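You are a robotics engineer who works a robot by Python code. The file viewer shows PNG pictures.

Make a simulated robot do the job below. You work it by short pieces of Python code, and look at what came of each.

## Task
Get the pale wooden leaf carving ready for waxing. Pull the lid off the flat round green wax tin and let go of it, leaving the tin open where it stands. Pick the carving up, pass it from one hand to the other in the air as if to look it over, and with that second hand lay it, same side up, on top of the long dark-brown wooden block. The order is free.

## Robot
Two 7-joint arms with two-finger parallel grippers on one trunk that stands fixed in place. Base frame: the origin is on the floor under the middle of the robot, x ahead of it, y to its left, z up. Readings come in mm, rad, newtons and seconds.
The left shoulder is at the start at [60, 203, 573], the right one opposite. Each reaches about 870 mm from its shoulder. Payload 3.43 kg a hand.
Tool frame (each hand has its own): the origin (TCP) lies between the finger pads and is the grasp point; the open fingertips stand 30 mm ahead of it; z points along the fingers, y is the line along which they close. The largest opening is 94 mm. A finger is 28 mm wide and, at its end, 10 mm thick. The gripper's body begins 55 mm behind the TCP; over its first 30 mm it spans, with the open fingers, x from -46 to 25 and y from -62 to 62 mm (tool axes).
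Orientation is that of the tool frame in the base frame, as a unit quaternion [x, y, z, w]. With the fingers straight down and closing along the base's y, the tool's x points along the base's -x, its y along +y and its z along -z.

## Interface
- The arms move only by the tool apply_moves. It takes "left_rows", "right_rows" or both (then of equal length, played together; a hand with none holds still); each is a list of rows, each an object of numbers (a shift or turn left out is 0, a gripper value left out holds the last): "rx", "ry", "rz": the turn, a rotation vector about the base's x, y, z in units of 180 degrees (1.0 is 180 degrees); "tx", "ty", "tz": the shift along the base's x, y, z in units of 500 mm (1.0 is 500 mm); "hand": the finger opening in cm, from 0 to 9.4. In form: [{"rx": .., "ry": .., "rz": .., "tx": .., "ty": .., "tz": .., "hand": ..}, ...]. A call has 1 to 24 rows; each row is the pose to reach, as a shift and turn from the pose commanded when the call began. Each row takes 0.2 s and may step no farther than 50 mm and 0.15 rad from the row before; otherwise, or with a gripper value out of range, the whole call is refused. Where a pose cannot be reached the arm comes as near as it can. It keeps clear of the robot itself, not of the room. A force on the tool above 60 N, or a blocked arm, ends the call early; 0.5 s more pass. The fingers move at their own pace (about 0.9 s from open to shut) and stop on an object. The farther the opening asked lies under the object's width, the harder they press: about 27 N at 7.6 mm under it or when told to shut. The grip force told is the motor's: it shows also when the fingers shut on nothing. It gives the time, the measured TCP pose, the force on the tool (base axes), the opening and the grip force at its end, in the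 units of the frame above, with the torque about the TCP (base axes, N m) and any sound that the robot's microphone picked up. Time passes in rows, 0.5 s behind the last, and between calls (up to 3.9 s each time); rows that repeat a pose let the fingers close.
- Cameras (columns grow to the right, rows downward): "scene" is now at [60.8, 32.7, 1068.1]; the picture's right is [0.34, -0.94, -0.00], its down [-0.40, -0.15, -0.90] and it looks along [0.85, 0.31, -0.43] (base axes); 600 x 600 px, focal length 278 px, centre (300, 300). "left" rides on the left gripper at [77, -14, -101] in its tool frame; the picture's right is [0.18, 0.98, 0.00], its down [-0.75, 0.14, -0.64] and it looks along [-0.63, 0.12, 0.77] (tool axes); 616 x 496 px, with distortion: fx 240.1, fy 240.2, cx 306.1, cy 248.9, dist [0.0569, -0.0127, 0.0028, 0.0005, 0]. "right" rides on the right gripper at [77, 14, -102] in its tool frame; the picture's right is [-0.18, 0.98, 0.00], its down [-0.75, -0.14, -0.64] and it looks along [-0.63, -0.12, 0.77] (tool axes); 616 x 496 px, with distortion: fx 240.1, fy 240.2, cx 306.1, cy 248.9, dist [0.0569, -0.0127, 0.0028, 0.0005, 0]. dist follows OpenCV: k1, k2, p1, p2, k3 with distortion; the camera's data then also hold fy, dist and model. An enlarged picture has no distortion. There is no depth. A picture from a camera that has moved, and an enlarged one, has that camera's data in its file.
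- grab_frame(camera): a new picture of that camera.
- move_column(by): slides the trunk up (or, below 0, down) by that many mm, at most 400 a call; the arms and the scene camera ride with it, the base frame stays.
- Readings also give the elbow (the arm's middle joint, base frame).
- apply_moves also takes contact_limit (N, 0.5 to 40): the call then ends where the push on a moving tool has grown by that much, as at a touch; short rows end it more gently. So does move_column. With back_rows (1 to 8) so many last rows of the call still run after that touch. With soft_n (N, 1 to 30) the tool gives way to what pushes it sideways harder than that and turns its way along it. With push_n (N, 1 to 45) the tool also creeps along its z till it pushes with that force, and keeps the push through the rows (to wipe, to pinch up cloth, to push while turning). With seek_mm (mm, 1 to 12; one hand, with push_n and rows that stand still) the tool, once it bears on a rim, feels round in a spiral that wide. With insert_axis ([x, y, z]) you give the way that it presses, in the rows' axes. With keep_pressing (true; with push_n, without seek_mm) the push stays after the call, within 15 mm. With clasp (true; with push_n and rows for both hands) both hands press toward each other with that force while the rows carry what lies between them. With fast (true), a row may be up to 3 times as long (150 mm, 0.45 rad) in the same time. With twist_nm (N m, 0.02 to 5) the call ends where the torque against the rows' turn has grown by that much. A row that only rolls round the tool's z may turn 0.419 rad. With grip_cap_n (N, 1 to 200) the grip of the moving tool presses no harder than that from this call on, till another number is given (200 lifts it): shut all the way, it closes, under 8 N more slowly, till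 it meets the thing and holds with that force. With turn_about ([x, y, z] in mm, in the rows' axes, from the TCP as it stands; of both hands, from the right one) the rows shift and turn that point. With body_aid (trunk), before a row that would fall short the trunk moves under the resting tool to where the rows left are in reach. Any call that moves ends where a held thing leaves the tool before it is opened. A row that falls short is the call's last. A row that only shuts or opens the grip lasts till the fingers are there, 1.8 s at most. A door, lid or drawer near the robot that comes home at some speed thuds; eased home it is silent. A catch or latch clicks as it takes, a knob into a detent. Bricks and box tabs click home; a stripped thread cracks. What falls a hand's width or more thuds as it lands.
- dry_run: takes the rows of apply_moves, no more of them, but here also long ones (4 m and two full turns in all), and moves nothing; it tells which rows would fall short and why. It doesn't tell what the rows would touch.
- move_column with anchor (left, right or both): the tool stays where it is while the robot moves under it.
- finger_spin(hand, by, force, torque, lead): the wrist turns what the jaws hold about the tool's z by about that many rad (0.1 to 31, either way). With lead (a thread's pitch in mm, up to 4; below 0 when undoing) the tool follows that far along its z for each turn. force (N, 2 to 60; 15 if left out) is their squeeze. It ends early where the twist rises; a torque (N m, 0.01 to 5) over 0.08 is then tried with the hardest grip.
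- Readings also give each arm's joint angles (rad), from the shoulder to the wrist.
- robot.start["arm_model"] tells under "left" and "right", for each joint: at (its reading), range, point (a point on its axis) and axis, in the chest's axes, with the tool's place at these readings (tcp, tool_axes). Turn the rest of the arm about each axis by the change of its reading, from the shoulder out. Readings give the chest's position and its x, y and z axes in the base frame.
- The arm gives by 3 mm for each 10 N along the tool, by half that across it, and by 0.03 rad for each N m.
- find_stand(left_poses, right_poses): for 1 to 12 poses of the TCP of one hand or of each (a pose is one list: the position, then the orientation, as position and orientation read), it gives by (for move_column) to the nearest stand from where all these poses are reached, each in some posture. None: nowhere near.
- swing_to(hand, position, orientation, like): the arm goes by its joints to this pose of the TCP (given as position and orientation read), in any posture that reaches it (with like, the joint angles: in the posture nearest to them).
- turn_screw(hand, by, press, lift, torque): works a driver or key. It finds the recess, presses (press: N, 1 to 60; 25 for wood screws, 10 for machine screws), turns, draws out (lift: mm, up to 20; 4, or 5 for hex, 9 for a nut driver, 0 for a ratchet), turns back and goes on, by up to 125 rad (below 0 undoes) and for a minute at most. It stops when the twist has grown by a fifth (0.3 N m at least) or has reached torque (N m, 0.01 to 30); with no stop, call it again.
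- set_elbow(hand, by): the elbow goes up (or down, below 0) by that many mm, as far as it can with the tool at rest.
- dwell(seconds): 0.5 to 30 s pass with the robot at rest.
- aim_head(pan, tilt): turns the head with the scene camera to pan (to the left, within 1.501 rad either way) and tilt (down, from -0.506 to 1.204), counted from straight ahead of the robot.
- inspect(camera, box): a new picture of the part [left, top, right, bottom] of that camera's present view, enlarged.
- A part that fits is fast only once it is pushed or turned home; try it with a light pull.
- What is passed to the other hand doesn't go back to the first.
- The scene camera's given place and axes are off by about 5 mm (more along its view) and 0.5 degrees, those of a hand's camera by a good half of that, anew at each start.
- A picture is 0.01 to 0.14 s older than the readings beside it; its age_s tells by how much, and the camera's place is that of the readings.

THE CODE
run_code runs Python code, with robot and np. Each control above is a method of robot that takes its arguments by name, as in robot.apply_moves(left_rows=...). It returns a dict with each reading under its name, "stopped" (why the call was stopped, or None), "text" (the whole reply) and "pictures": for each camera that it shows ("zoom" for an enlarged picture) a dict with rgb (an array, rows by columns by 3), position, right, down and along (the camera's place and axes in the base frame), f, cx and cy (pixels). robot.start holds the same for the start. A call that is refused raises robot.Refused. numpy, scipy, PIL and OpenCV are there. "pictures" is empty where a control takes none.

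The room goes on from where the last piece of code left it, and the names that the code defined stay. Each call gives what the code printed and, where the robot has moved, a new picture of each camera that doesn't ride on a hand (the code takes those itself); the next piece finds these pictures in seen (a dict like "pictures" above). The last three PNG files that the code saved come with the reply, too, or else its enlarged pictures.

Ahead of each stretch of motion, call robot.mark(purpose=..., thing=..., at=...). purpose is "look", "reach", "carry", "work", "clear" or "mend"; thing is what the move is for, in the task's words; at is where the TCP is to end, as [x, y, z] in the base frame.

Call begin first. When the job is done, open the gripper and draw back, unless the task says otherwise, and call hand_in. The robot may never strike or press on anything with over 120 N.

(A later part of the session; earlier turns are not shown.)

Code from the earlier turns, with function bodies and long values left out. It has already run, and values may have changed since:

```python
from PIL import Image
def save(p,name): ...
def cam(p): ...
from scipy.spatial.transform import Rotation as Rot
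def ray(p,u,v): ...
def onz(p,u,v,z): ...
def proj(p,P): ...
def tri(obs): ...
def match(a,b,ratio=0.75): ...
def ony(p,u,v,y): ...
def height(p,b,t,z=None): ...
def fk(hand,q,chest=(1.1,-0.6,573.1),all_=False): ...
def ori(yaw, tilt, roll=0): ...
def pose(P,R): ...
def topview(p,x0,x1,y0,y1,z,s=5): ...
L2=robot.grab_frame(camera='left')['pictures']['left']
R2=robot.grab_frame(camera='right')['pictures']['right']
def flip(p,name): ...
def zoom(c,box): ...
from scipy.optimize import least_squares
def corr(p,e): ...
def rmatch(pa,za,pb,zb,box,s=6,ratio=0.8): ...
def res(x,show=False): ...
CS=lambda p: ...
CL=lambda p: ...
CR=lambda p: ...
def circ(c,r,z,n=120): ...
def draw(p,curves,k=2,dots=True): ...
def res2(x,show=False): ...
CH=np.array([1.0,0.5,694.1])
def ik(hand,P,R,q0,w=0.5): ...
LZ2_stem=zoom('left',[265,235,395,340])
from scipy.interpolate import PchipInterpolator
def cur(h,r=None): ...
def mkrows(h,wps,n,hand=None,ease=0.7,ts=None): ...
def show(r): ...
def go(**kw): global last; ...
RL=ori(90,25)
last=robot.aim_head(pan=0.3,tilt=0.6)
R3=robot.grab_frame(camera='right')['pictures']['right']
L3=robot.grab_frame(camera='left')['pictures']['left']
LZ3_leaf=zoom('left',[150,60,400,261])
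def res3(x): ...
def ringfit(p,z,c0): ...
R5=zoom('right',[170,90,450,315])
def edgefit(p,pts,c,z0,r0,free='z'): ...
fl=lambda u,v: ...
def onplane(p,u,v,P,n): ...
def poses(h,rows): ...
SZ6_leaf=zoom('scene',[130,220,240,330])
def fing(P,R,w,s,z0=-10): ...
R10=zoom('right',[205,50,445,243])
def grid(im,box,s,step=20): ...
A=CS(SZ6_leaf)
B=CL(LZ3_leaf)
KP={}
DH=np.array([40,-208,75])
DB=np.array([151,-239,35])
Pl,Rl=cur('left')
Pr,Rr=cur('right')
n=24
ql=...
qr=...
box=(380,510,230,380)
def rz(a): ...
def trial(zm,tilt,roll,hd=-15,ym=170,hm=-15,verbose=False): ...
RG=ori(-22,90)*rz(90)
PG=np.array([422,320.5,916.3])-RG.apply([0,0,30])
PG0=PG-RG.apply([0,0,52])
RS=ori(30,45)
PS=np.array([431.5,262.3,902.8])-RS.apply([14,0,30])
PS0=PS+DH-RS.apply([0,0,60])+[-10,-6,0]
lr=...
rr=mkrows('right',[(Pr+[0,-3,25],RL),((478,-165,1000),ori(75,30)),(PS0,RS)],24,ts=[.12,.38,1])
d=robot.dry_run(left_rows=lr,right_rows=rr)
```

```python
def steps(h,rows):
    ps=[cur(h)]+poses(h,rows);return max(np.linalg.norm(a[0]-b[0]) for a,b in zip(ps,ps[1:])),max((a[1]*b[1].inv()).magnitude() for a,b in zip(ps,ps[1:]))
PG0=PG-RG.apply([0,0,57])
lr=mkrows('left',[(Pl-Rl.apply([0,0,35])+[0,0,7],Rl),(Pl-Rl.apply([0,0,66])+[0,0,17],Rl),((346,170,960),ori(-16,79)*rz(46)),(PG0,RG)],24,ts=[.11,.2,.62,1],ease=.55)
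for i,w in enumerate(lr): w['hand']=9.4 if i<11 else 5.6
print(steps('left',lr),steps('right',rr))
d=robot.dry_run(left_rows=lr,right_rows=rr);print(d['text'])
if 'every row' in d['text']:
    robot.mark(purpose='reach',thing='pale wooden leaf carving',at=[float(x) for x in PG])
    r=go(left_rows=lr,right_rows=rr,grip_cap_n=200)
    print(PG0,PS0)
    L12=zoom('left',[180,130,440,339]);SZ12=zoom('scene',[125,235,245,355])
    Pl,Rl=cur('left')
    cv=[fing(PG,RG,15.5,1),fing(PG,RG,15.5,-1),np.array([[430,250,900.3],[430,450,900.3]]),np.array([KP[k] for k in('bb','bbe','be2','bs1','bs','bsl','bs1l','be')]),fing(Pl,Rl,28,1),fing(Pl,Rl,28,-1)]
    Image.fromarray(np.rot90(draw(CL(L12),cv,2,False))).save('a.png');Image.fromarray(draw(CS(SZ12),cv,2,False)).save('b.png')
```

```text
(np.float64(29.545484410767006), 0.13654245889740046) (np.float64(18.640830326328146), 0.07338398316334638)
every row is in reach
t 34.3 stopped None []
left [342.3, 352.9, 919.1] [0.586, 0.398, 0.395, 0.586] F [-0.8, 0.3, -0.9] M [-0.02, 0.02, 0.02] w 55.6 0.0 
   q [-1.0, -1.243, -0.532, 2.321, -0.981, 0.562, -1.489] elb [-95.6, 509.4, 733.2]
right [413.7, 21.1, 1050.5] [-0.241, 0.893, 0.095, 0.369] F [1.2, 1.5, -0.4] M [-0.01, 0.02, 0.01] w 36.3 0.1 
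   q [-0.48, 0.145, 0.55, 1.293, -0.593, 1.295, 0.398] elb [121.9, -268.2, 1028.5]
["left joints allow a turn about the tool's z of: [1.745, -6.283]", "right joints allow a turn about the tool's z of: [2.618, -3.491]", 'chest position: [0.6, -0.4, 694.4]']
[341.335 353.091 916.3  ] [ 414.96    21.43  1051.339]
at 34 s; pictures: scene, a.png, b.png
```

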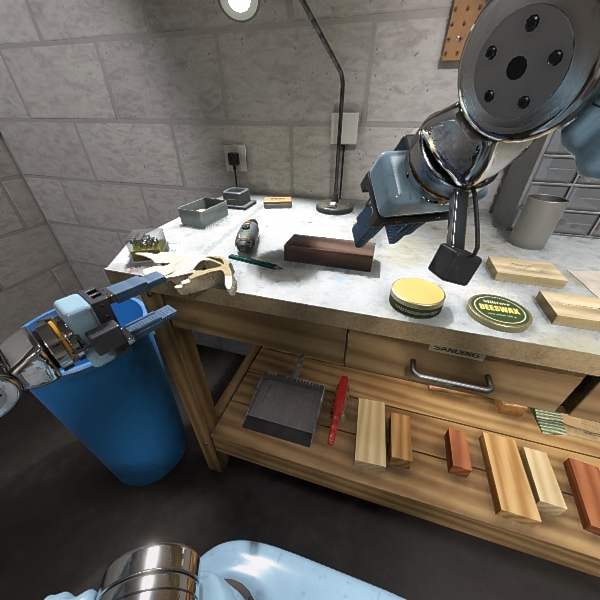

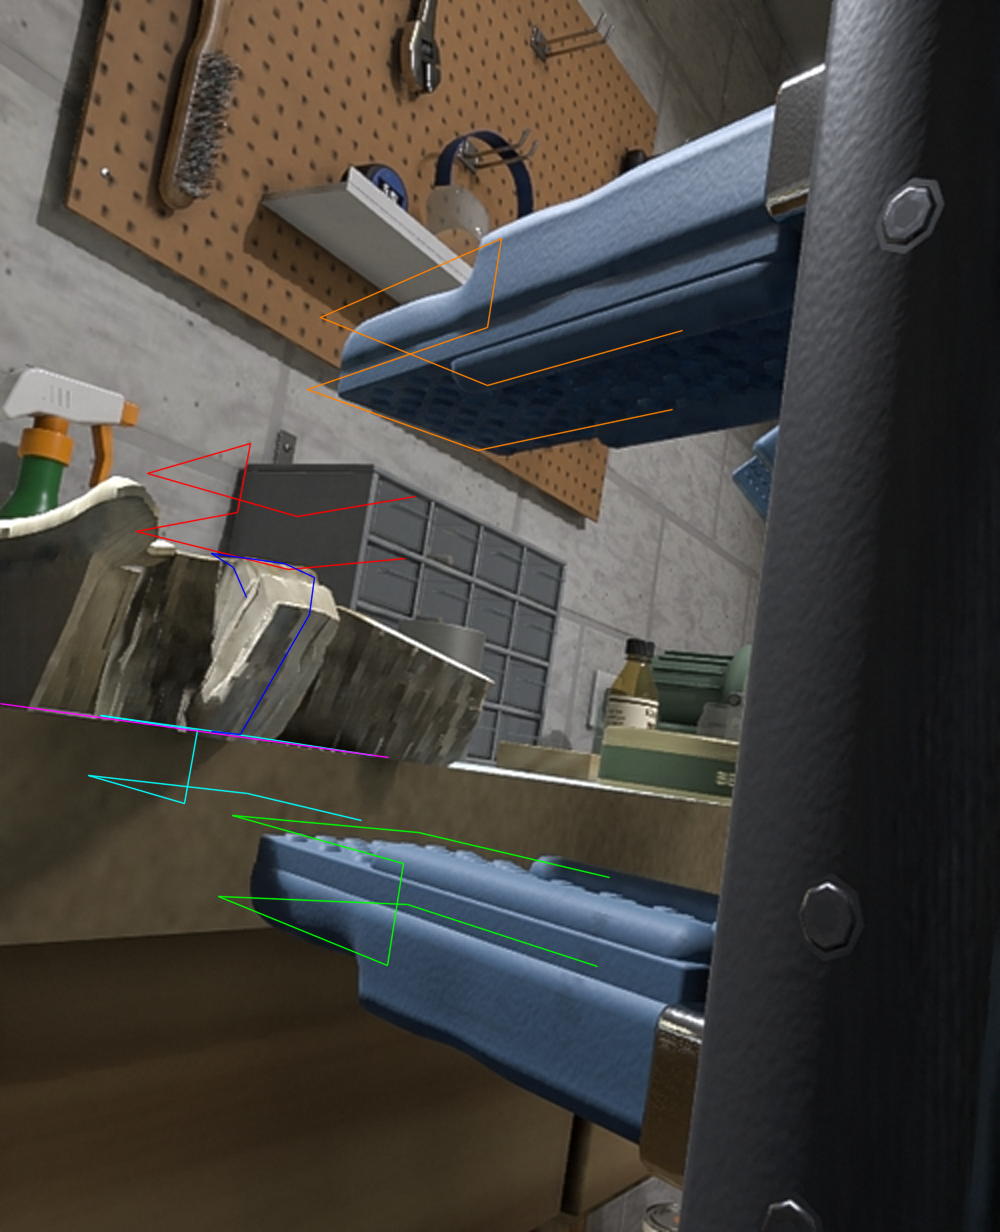

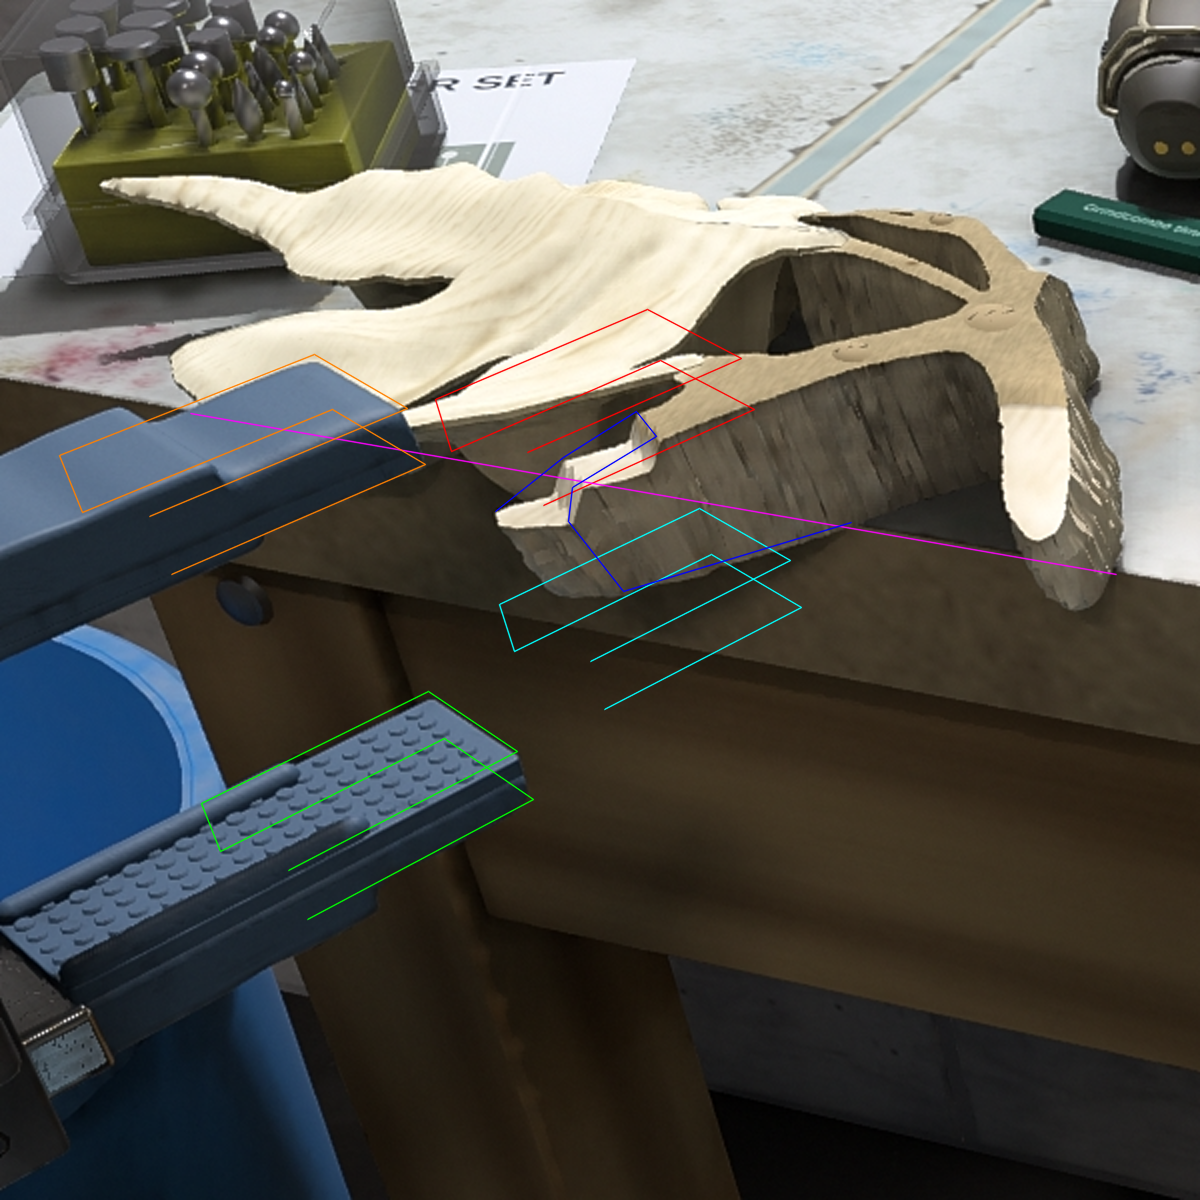

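```python
g=robot.grab_frame(camera='left');print(g.keys());print(g['text'])
def campose(p):
    Rm=np.stack([p['right'],p['down'],p['along']],1).astype(float);return np.array(p['position']),Rot.from_matrix(Rm)
MC={'left':(np.array([77,-13.6,-101.4]),Rot.from_matrix(np.array([[0.1833,0.9831,0],[-0.7556,0.141,-0.6397],[-0.6289,0.1171,0.7687]]).T)),
    'right':(np.array([76.6,14,-101.5]),Rot.from_matrix(np.array([[-0.1833,0.9831,0],[-0.7556,-0.141,-0.6397],[-0.6289,-0.1171,0.7687]]).T))}
def tcp_from_cam(h,p=None):
    p=p or robot.grab_frame(camera=h)['pictures'][h];P,R=campose(p);Rt=R*MC[h][1].inv();return P-Rt.apply(MC[h][0]),Rt
for h,p in (('left',None),('right',None),('left',L2),('left',L3),('right',R2),('right',R3),('right',R5),('right',R10)):
    P,R=tcp_from_cam(h,p);print(h,P,R.as_quat())
print(RG.as_quat(),RS.as_quat())
```

```text
dict_keys(['stopped', 'text', 'taken', 'pictures'])
taken
left [339.791 352.658 915.999] [0.586 0.397 0.393 0.587]
right [ 412.942   21.589 1049.36 ] [-0.24   0.892  0.096  0.371]
left [320.382 201.498 979.835] [-0.001  1.    -0.    -0.001]
left [ 333.673  342.69  1008.36 ] [-0.12   0.916  0.05   0.38 ]
right [ 321.024 -202.59   979.682] [0.001 1.    0.    0.001]
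right [479.522 -64.378 987.893] [-0.69   0.691  0.154  0.152]
right [480.436 -54.772 964.168] [-0.69   0.69   0.152  0.155]
right [480.208 -55.93  985.765] [-0.69   0.69   0.152  0.156]
[0.586 0.395 0.395 0.586] [-0.239  0.892  0.099  0.37 ]
at 34 s; pictures: none, as the robot has not moved
```

```python
def relrows(vs,n,ease=.7,ts=None,hand=None):
    V=np.array([np.zeros(6)]+[np.r_[v,np.zeros(6-len(v))] for v in vs])
    if ts is None:
        L=np.linalg.norm(np.diff(V[:,:3],axis=0),axis=1);ts=np.cumsum(L)/L.sum()
    f=PchipInterpolator(np.r_[0,ts],V);rows=[]
    for i in range(1,n+1):
        u=i/n;v=f(min(1,(1-ease)*u+ease*(3*u*u-2*u**3)))
        w={k:float(x) for k,x in zip(('tx','ty','tz','rx','ry','rz'),np.r_[v[:3]/500,v[3:]/np.pi])}
        if hand is not None: w['hand']=hand
        rows.append(w)
    return rows
lr=relrows([RG.apply([0,0,56.5])+[0,0,-.5]],7)
d=robot.dry_run(left_rows=lr);print(d['text'])
r=go(left_rows=lr,contact_limit=5)
if not r['stopped']: r=go(left_rows=[dict(hand=2.0)])
L13=zoom('left',[150,60,450,302]);SZ13=zoom('scene',[125,235,245,355]);r13=last
Image.fromarray(np.rot90(np.asarray(L13['rgb']).astype(np.uint8))).save('a.png');save(SZ13,'b.png');print(PG)
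```

```text
every row is in reach
t 37.0 stopped None []
left [393.6, 331.5, 917.9] [0.585, 0.398, 0.394, 0.586] F [-0.1, 0.3, -0.6] M [-0.03, -0.02, -0.04] w 55.6 0.0 
   q [-1.014, -1.054, -0.663, 2.306, -1.089, 0.351, -1.384] elb [-71.8, 504.3, 792.9]
right [414.1, 20.9, 1050.0] [-0.241, 0.893, 0.095, 0.369] F [0.7, -0.1, -0.1] M [0.07, -0.01, 0.02] w 36.3 0.0 
   q [-0.48, 0.143, 0.55, 1.295, -0.593, 1.295, 0.396] elb [121.9, -268.2, 1028.5]
["left joints allow a turn about the tool's z of: [1.745, -6.283]", 'chest position: [0.7, -0.3, 694.4]']
t 37.8 stopped None []
left [394.8, 331.9, 919.0] [0.582, 0.393, 0.397, 0.591] F [0.2, -1.8, 2.7] M [-0.2, -0.31, -0.07] w 30.7 26.6 
   q [-1.018, -1.059, -0.668, 2.307, -1.094, 0.337, -1.388] elb [-70.4, 510.0, 788.6]
right [414.5, 20.7, 1048.8] [-0.241, 0.893, 0.095, 0.369] F [-0.7, 0.6, 0.5] M [-0.03, 0.0, 0.0] w 36.3 0.1 
   q [-0.48, 0.145, 0.55, 1.297, -0.593, 1.293, 0.398] elb [121.9, -268.2, 1028.5]
["left joints allow a turn about the tool's z of: [1.745, -6.283]", 'chest position: [0.6, -0.5, 694.5]']
[394.184 331.738 916.3  ]
at 38 s; pictures: scene, a.png, b.png
```

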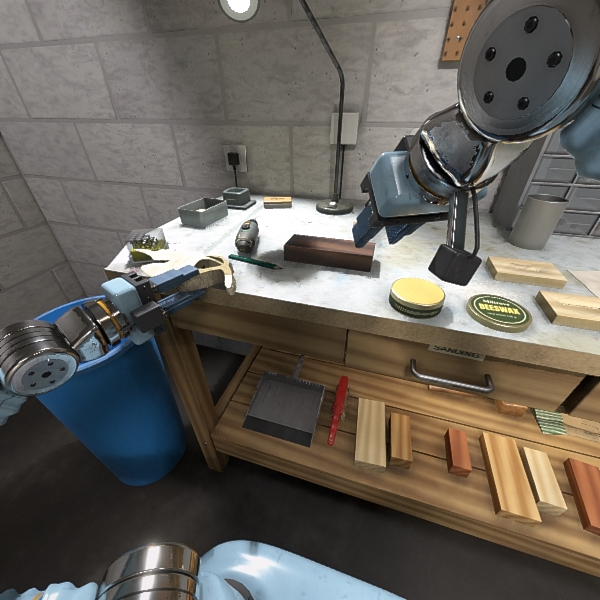

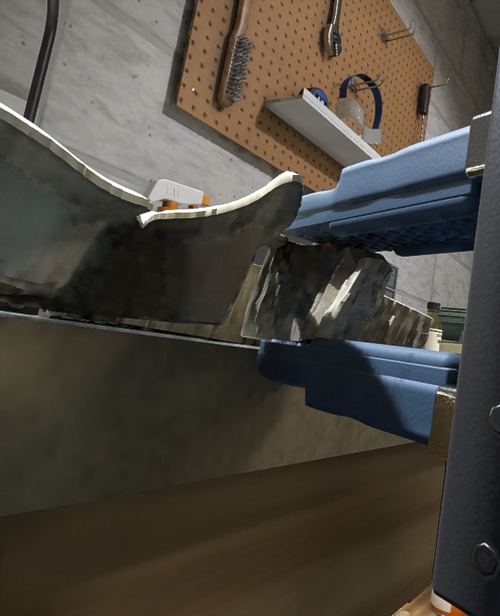

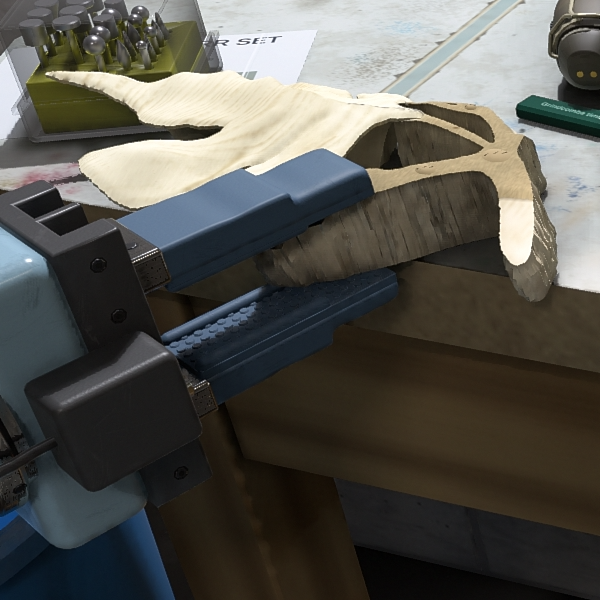

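```python
lr=relrows([[0,-2,22],[6,-45,58],DH],15,ts=[.16,.42,1],ease=.85)
d=robot.dry_run(left_rows=lr);print(d['text'])
robot.mark(purpose='carry',thing='pale wooden leaf carving',at=[float(x) for x in PG+DH])
if 'every row' in d['text']:
    r=go(left_rows=lr)
    S14=robot.grab_frame(camera='scene')['pictures']['scene']
    u,v=proj(CS(S14),np.array([450,350,915])+DH)[0]
    SZ14=zoom('scene',[u-75,v-75,u+85,v+85]);R14=zoom('right',[190,100,450,309]);L14=zoom('left',[150,60,450,302]);r14=last
    Image.fromarray(draw(CS(SZ14),[np.array(list(KP.values()))+DH],2)).save('a.png');Image.fromarray(draw(CR(R14),[np.array(list(KP.values()))+DH],2)[::-1,::-1]).save('b.png');Image.fromarray(np.rot90(draw(CL(L14),[np.array(list(KP.values()))+DH],2))).save('c.png')
```

```text
every row is in reach
t 42.0 stopped None []
left [435.2, 123.3, 994.0] [0.584, 0.396, 0.397, 0.587] F [0.3, 0.4, -1.5] M [-0.07, 0.09, -0.02] w 30.7 27.3 
   q [0.155, -0.48, 0.447, 2.251, -0.771, -0.197, -0.951] elb [-65.4, 282.1, 1007.2]
right [414.0, 19.3, 1049.4] [-0.24, 0.892, 0.095, 0.37] F [-0.8, -0.3, -0.3] M [-0.01, 0.02, -0.03] w 36.3 0.0 
   q [-0.48, 0.145, 0.55, 1.295, -0.593, 1.295, 0.396] elb [121.9, -268.2, 1028.5]
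["left joints allow a turn about the tool's z of: [2.793, -6.283]", 'chest position: [1.3, 0.6, 693.3]']
at 42 s; pictures: scene, a.png, b.png, c.png
```

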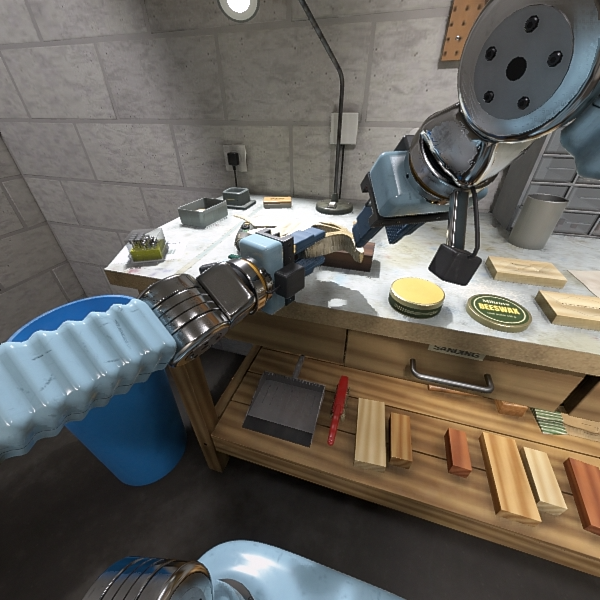

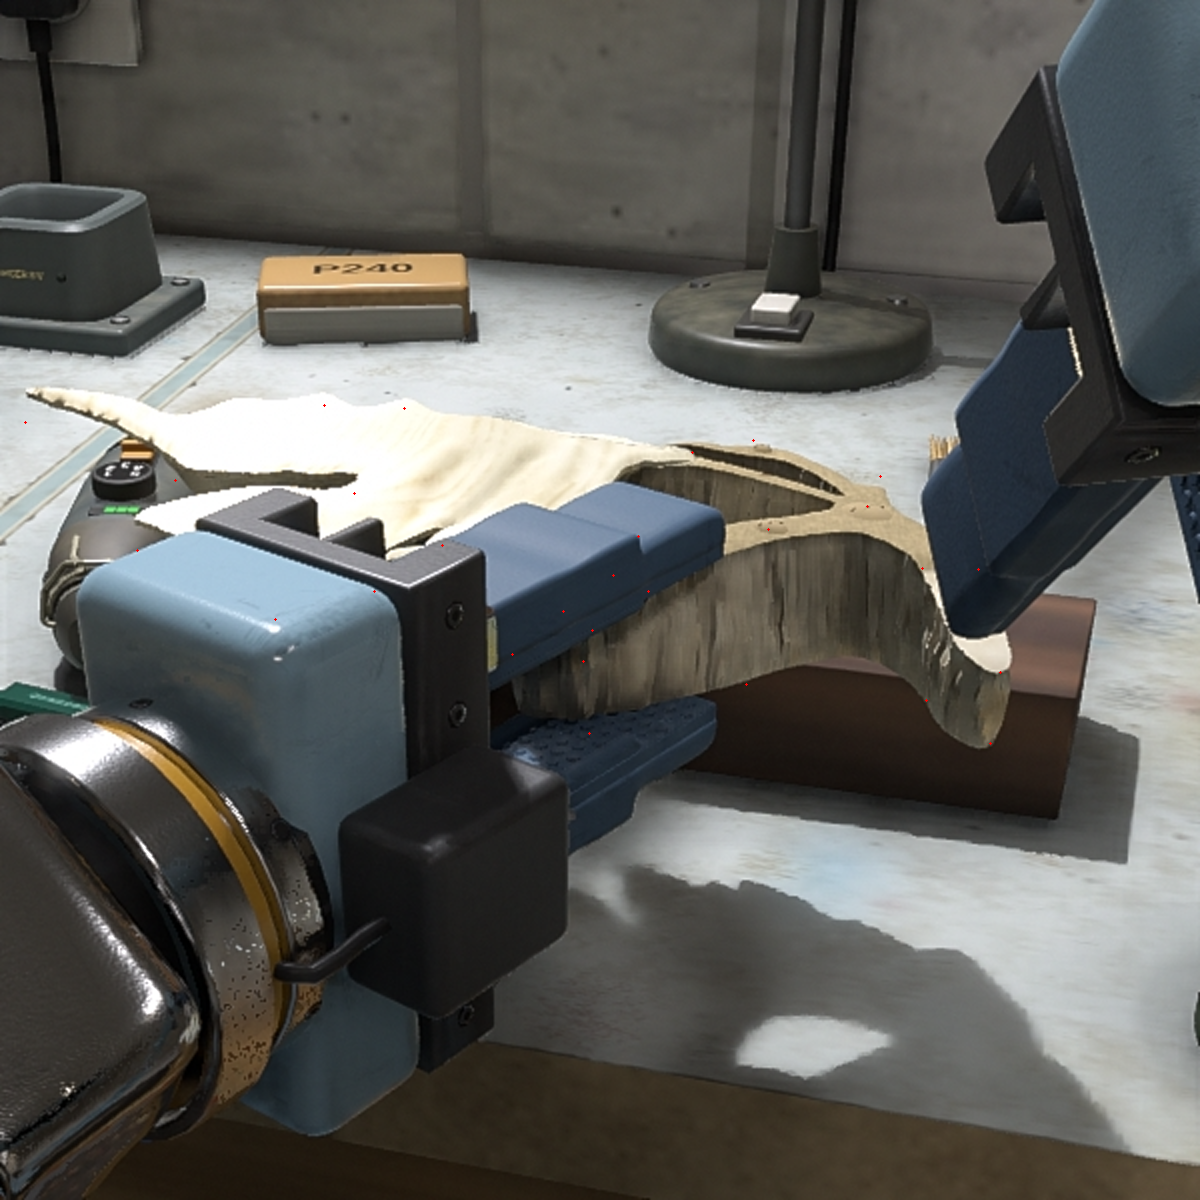

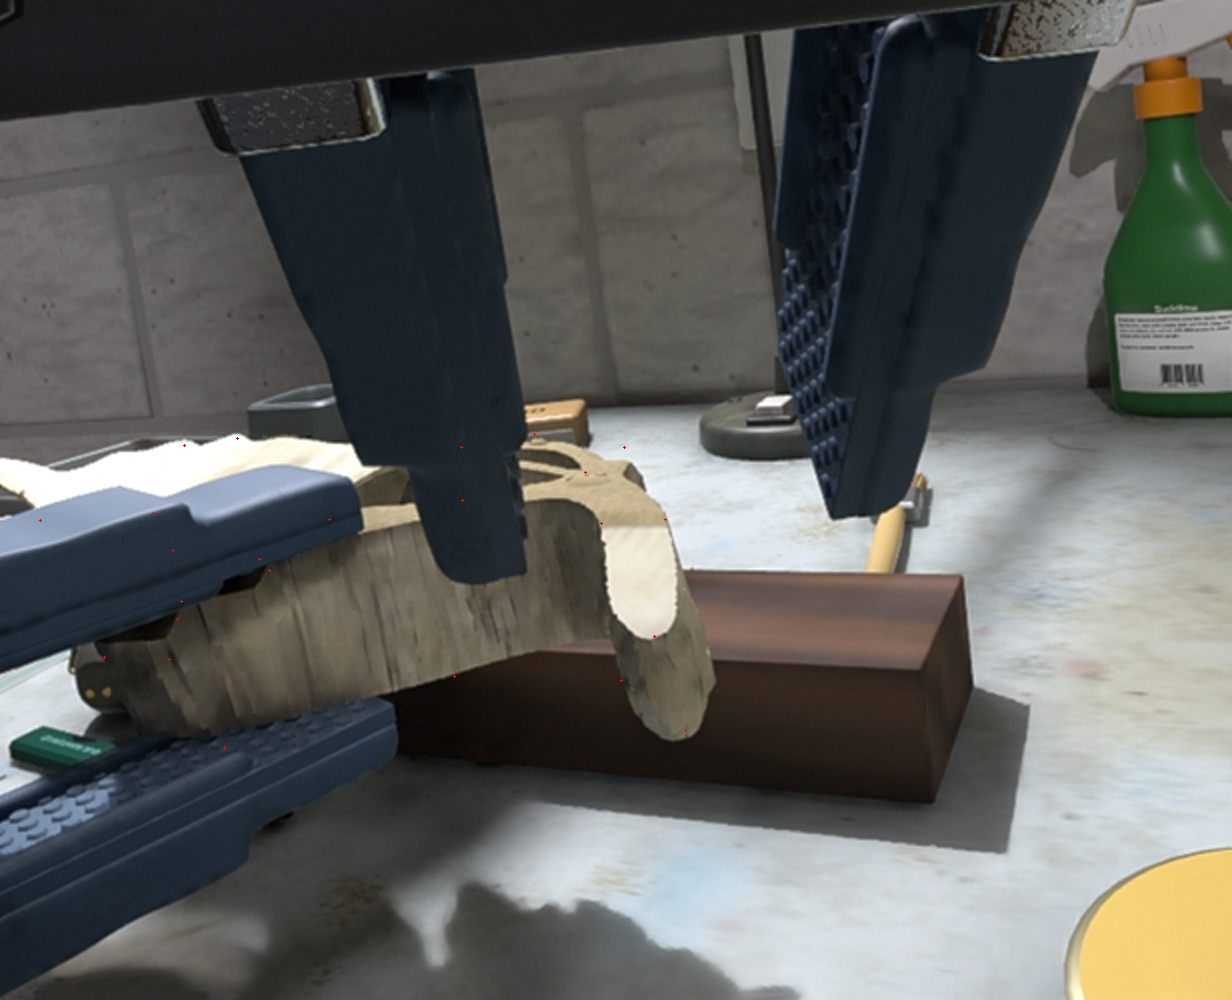

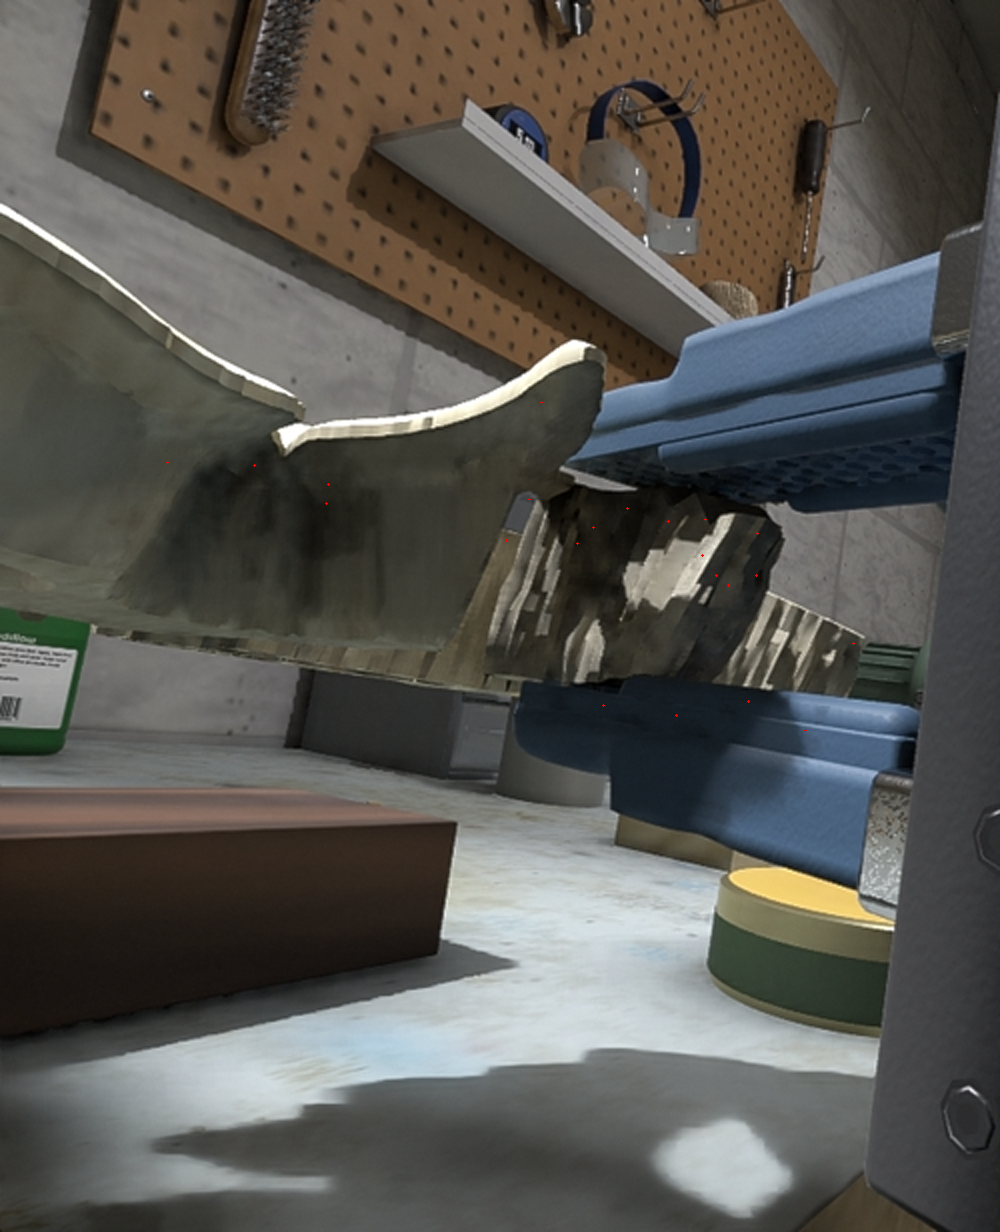

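```python
C0=np.array([450,350,915.])
def fitpose(obs,t0):
    def f(x):
        R=Rot.from_rotvec(x[:3]);return np.concatenate([proj(p,R.apply(KP[k]-C0)+C0+x[3:])[0]-uv for p,k,uv in obs])
    s=least_squares(f,np.r_[0,0,0,t0],loss='soft_l1',f_scale=2,x_scale=[.01]*3+[1]*3);print(np.degrees(s.x[:3]),s.x[3:],np.round(s.fun,1));return Rot.from_rotvec(s.x[:3]),s.x[3:]
obs=[(CS(SZ14),k,np.array(v)/2) for k,v in dict(tip=(26,393),l2l=(135,517),n1=(358,477),n2=(443,531),lr=(693,453),b3=(762,448),b1=(772,527),b2=(870,511),stub=(885,487),st=(1000,673),sb=(985,747),p2=(405,400)).items()]
obs+=[(CR(R14),k,(np.array([1232,1000])-v)/2) for k,v in dict(b2=(588,478),stub=(630,462),sl=(603,526),sr=(668,527),st=(650,638),sb=(680,740),b3=(538,439)).items()]
obs+=[(CL(L14),k,np.array([1232-v[1],v[0]])/2) for k,v in dict(l3=(585,345)).items()]
Rc,tc=fitpose(obs,DH)
X=lambda P:Rc.apply(np.array(P)-C0)+C0+tc
PS1=X(PS+[0,0,0.5]);RS1=Rc*RS;print(PS1,RS1.as_quat())
for k in('st','sl','sr','sb','sbl','b2','b1','bb','bs'): print(k,RS1.inv().apply(X(KP[k])-PS1).round(1))
cv=[fing(PS1,RS1,6,1),fing(PS1,RS1,6,-1)]
Image.fromarray(draw(CR(R14),cv,2,False)[::-1,::-1]).save('b.png')
Pr,Rr=cur('right')
rr=mkrows('right',[(PS1-RS1.apply([0,0,30]),RS1),(PS1,RS1)],8)
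print(robot.dry_run(right_rows=rr)['text'])
```

```text
[ 2.327  2.998 -0.063] [  36.904 -208.957   77.824] [-1.5 -0.  -0.8  1.5 -1.7  0.5  0.2 -0.4  2.1  1.2 -1.8  0.1  1.3  0.4
  1.6  0.9  0.5 -0.2  2.5  1.3  2.3  1.4  1.6 -0.6  0.5  0.6  1.4  2.9
  0.2 -0.   0.1  0.9 -1.3 -0.5  1.2  0.1  1.  -0.6  1.2 -2.5]
[ 459.457   46.975 1009.888] [-0.228  0.9    0.123  0.351]
st [19.4  0.7  0.8]
sl [-8.9  5.6 15.6]
sr [-6.9 -5.5 14.1]
sb [27.8 -2.8 19.6]
sbl [15.6  6.1 25.9]
b2 [-31.    6.7  34.4]
b1 [-26.3  30.9  30. ]
bb [ 1.1 36.4 46.6]
bs [-10.   62.7  15.8]
every row is in reach
at 42 s; pictures: scene, b.png
```

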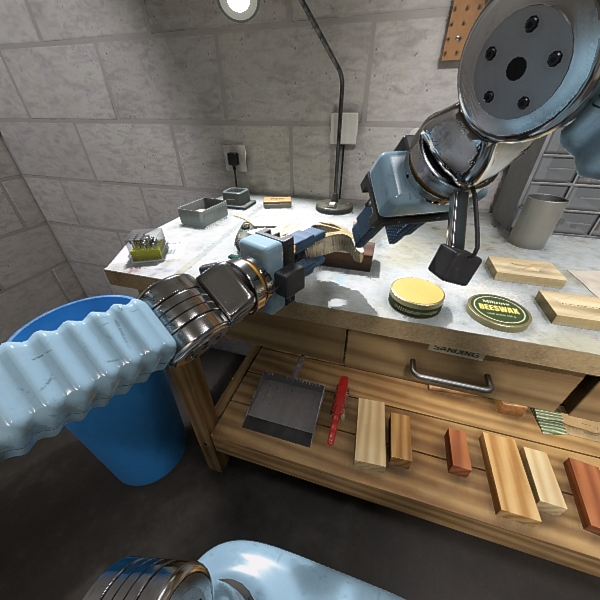

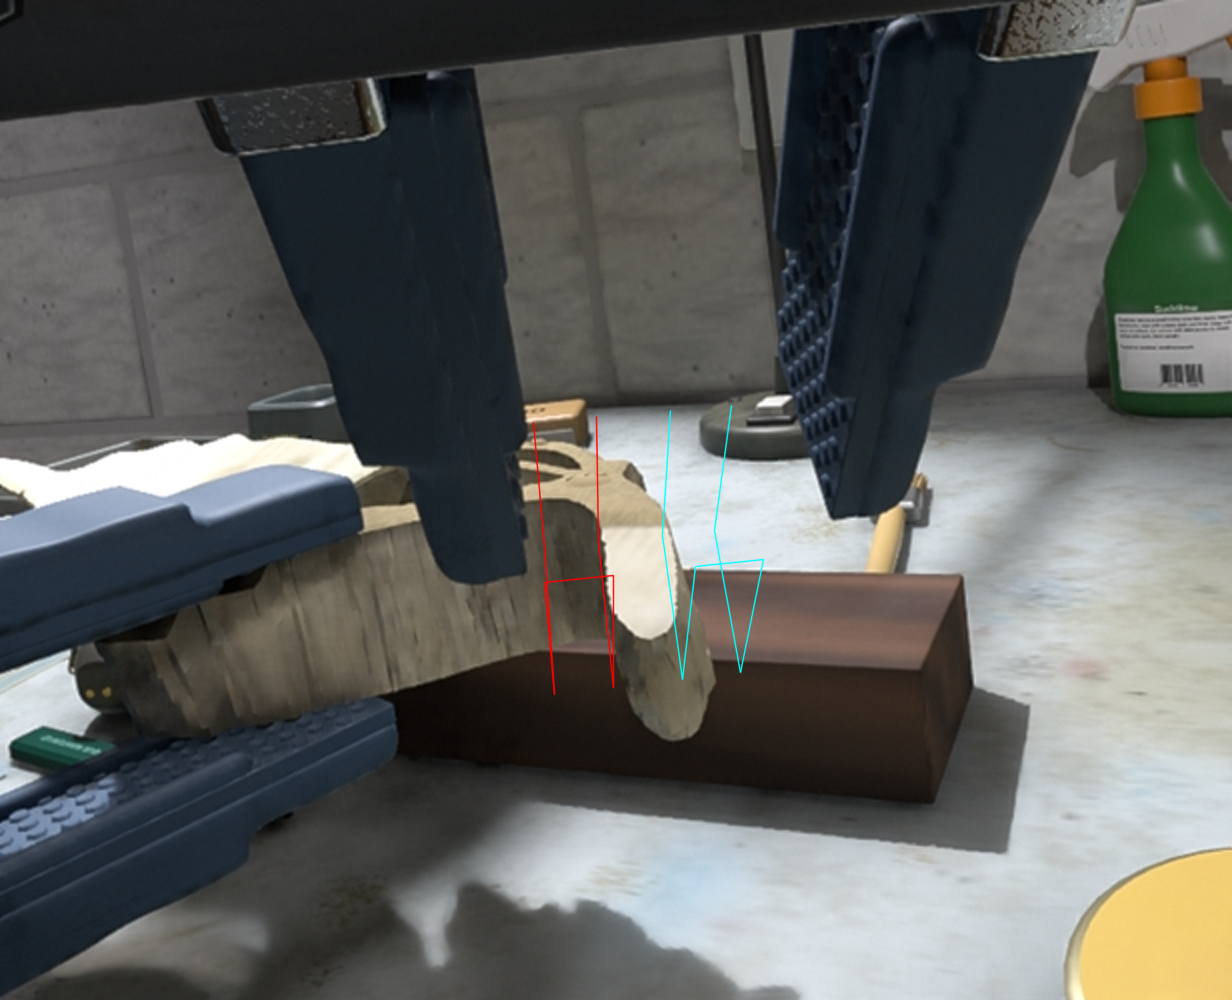

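```python
ts_=np.array([np.cos(np.radians(30)),np.sin(np.radians(30)),0]);ns_=np.array([-ts_[1],ts_[0],0]);O=np.array([435.6,264.8,900.3])
sc=lambda P:np.array([(P-O)@ts_,(P-O)@ns_,P[2]-O[2]]).round(1)
for b in [(935,678),(970,702),(1000,735),(1033,780),(1065,822),(1100,848),(1130,861)]: print('left bottom',sc(onz(B,(1232-b[0])/2,(1000-b[1])/2,900.5)))
for a in [(1110,828),(1140,815),(1157,785),(1158,720)]: print('right bottom',sc(onz(A,a[0]/2,a[1]/2,900.5)))
for uv in [(327,166),(313,180),(306,212),(312,250)]: print('right bottom L2',sc(onz(CL(LZ2_stem),*uv,900.5)))
def ontop(p,u,v):
    z=925
    for _ in range(30):
        P=onz(p,u,v,z);z=.5*z+.5*(900.3+np.interp(sc(P)[0],[-29,-15,0,15,30],[19.8,25,29.3,31,31.5]))
    return sc(P)
for a in [(1000,560),(1026,606),(1028,660),(1030,720),(1070,754),(1097,720),(1101,660),(1098,608),(1088,560)]: print('top',ontop(A,a[0]/2,a[1]/2))
u,v=proj(CR(R14 if False else robot.grab_frame(camera='right')['pictures']['right']),X([428,260,915]))[0]
R15=zoom('right',[u-55,v-44,u+55,v+44]);flip(R15,'a.png')
```

```text
left bottom [25.7  3.5  0.2]
left bottom [18.5  0.4  0.2]
left bottom [9.  0.1 0.2]
left bottom [-2.8  1.2  0.2]
left bottom [-12.7   1.9   0.2]
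left bottom [-18.3  -0.4   0.2]
left bottom [-20.9  -3.7   0.2]
right bottom [-21.9  -2.8   0.2]
right bottom [-19.3  -7.6   0.2]
right bottom [-11.  -10.6   0.2]
right bottom [  9.3 -11.6   0.2]
right bottom L2 [-22.8  -2.    0.2]
right bottom L2 [-19.5  -6.3   0.2]
right bottom L2 [ -9.6 -10.7   0.2]
right bottom L2 [  3.9 -13.    0.2]
top [14.2  9.2 30.9]
top [ 0.6  5.4 29.4]
top [-11.    5.7  26.1]
top [-22.6   6.1  22.2]
top [-30.1   0.6  19.8]
top [-24.1  -3.9  21.6]
top [-12.8  -5.4  25.6]
top [-1.7 -5.7 28.8]
top [11.3 -4.7 30.6]
at 42 s; pictures: a.png
```

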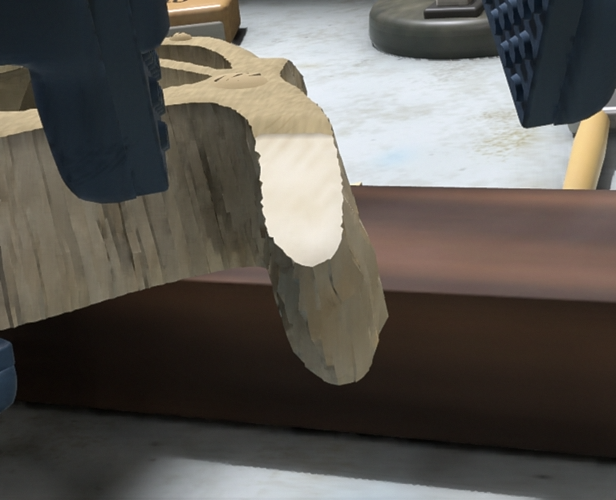

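```python
RS=ori(29,45,-10);PS=O+ts_*-11+ns_*-4.1+[0,0,5.5]-RS.apply([14,0,30])
PS1=X(PS);RS1=Rc*RS
rr=mkrows('right',[(PS1-RS1.apply([0,0,28]),RS1),(PS1,RS1)],8,hand=2.9)
d=robot.dry_run(right_rows=rr);print(d['text'],PS1,RS1.as_quat())
robot.mark(purpose='reach',thing='stem of the leaf carving held by the left hand',at=[float(x) for x in PS1])
if 'every row' in d['text']:
    r=go(right_rows=rr,contact_limit=4)
    R16=zoom('right',[230,150,390,279]);flip(R16,'a.png')
    SZ16=zoom('scene',[280,180,400,300]);save(SZ16,'b.png')
```

```text
every row is in reach [ 453.475   45.241 1012.162] [-0.254  0.892  0.042  0.371]
t 45.4 stopped None []
left [434.6, 124.9, 992.7] [0.585, 0.396, 0.395, 0.587] F [0.2, -0.8, -1.7] M [-0.04, 0.03, 0.04] w 30.6 27.2 
   q [0.147, -0.48, 0.438, 2.253, -0.775, -0.194, -0.948] elb [-65.0, 282.5, 1005.1]
right [453.3, 46.2, 1011.7] [-0.254, 0.893, 0.044, 0.37] F [0.3, 0.3, -0.4] M [0.01, 0.0, -0.05] w 29.6 0.0 
   q [-0.522, 0.262, 0.527, 1.302, -0.74, 1.267, 0.431] elb [152.0, -242.4, 1022.0]
["right joints allow a turn about the tool's z of: [2.618, -3.491]", 'chest position: [1.4, 0.7, 693.3]']
at 45 s; pictures: scene, a.png, b.png
```

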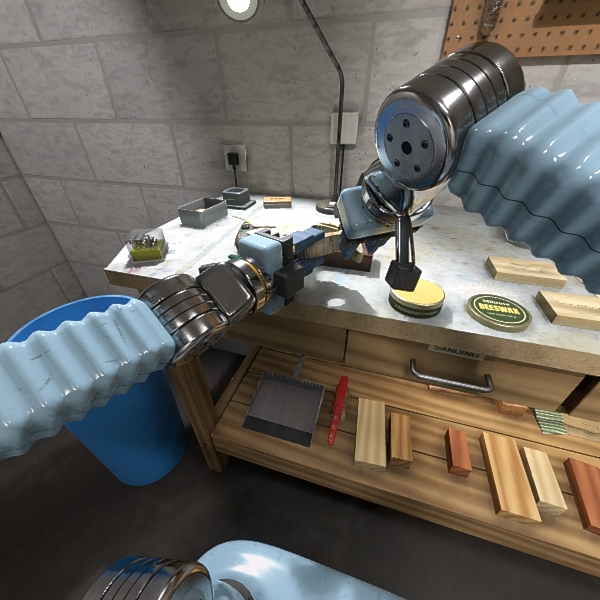

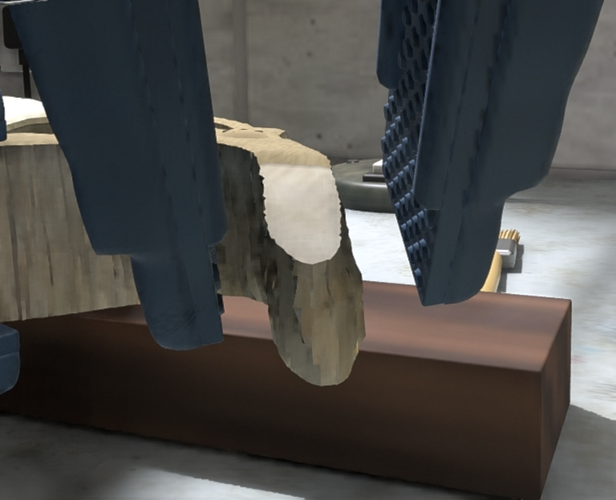

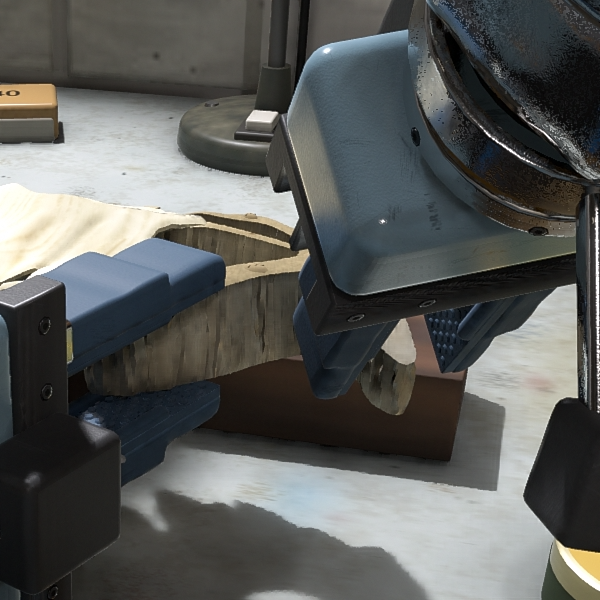

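```python
r=go(right_rows=[dict(hand=0.0)])
R17=zoom('right',[230,150,470,343]);flip(R17,'a.png')
SZ17=zoom('scene',[220,170,390,340]);save(SZ17,'b.png');r17=last
```

```text
t 46.0 stopped None []
left [434.1, 124.9, 992.7] [0.584, 0.397, 0.396, 0.587] F [-1.5, -0.8, -2.5] M [-0.04, 0.01, 0.14] w 30.7 26.8 
   q [0.155, -0.483, 0.447, 2.255, -0.768, -0.195, -0.949] elb [-65.8, 278.7, 1008.1]
right [454.0, 47.9, 1012.5] [-0.25, 0.894, 0.044, 0.37] F [1.1, 1.3, 1.7] M [0.12, 0.08, -0.29] w 11.4 27.2 
   q [-0.525, 0.267, 0.527, 1.297, -0.744, 1.271, 0.44] elb [154.1, -241.4, 1024.6]
["right joints allow a turn about the tool's z of: [2.618, -3.491]", 'chest position: [1.4, 0.7, 693.3]']
at 46 s; pictures: scene, a.png, b.png
```

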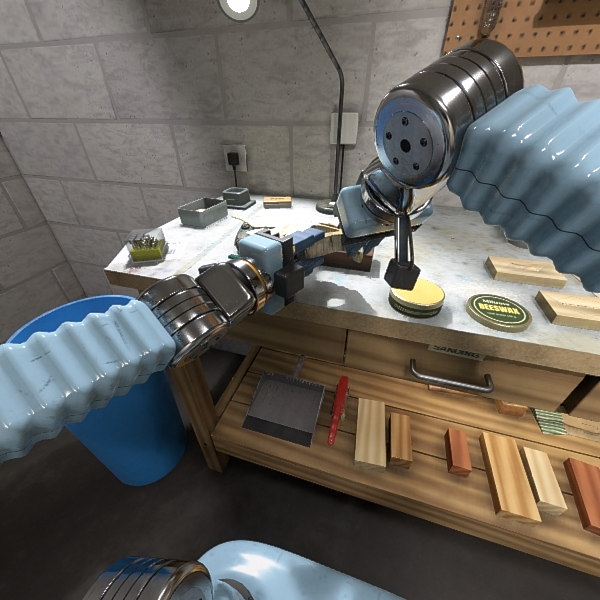

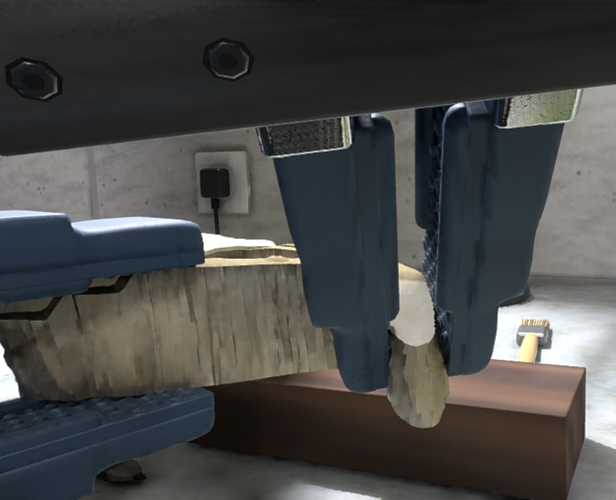

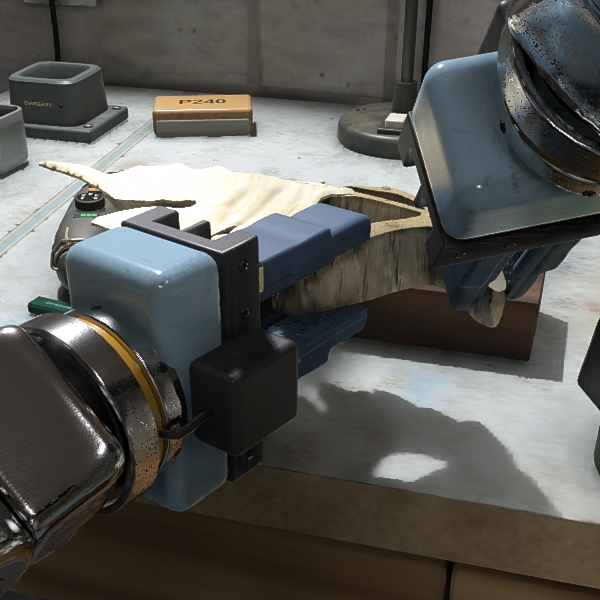

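```python
robot.mark(purpose='clear',thing='pale wooden leaf carving (left hand lets go)',at=[float(x) for x in cur('left')[0]])
r=go(left_rows=[dict(hand=5.2)])
R18=zoom('right',[230,150,470,343]);Image.fromarray(draw(R18,[],2)[::-1,::-1]).save('a.png')
SZ18=zoom('scene',[220,170,390,340]);Image.fromarray(draw(SZ18,[],2)).save('b.png');r18=last
L18=robot.grab_frame(camera='left')['pictures']['left'];Image.fromarray(np.rot90(draw(CL(L18),[X(list(KP.values()))],2))).save('c.png')
```

```text
t 47.2 stopped None []
left [434.2, 123.0, 992.5] [0.585, 0.397, 0.394, 0.587] F [0.1, 0.0, -0.8] M [0.01, -0.01, -0.01] w 51.5 0.0 
   q [0.148, -0.478, 0.442, 2.253, -0.773, -0.195, -0.948] elb [-64.8, 277.8, 1004.3]
right [453.3, 47.0, 1013.0] [-0.255, 0.893, 0.043, 0.368] F [0.1, -0.5, 0.6] M [-0.1, 0.02, 0.0] w 11.3 27.4 
   q [-0.525, 0.267, 0.527, 1.297, -0.742, 1.274, 0.429] elb [154.1, -241.4, 1024.6]
["left joints allow a turn about the tool's z of: [2.793, -6.283]", 'chest position: [1.4, 0.7, 693.3]']
at 47 s; pictures: scene, a.png, b.png, c.png
```

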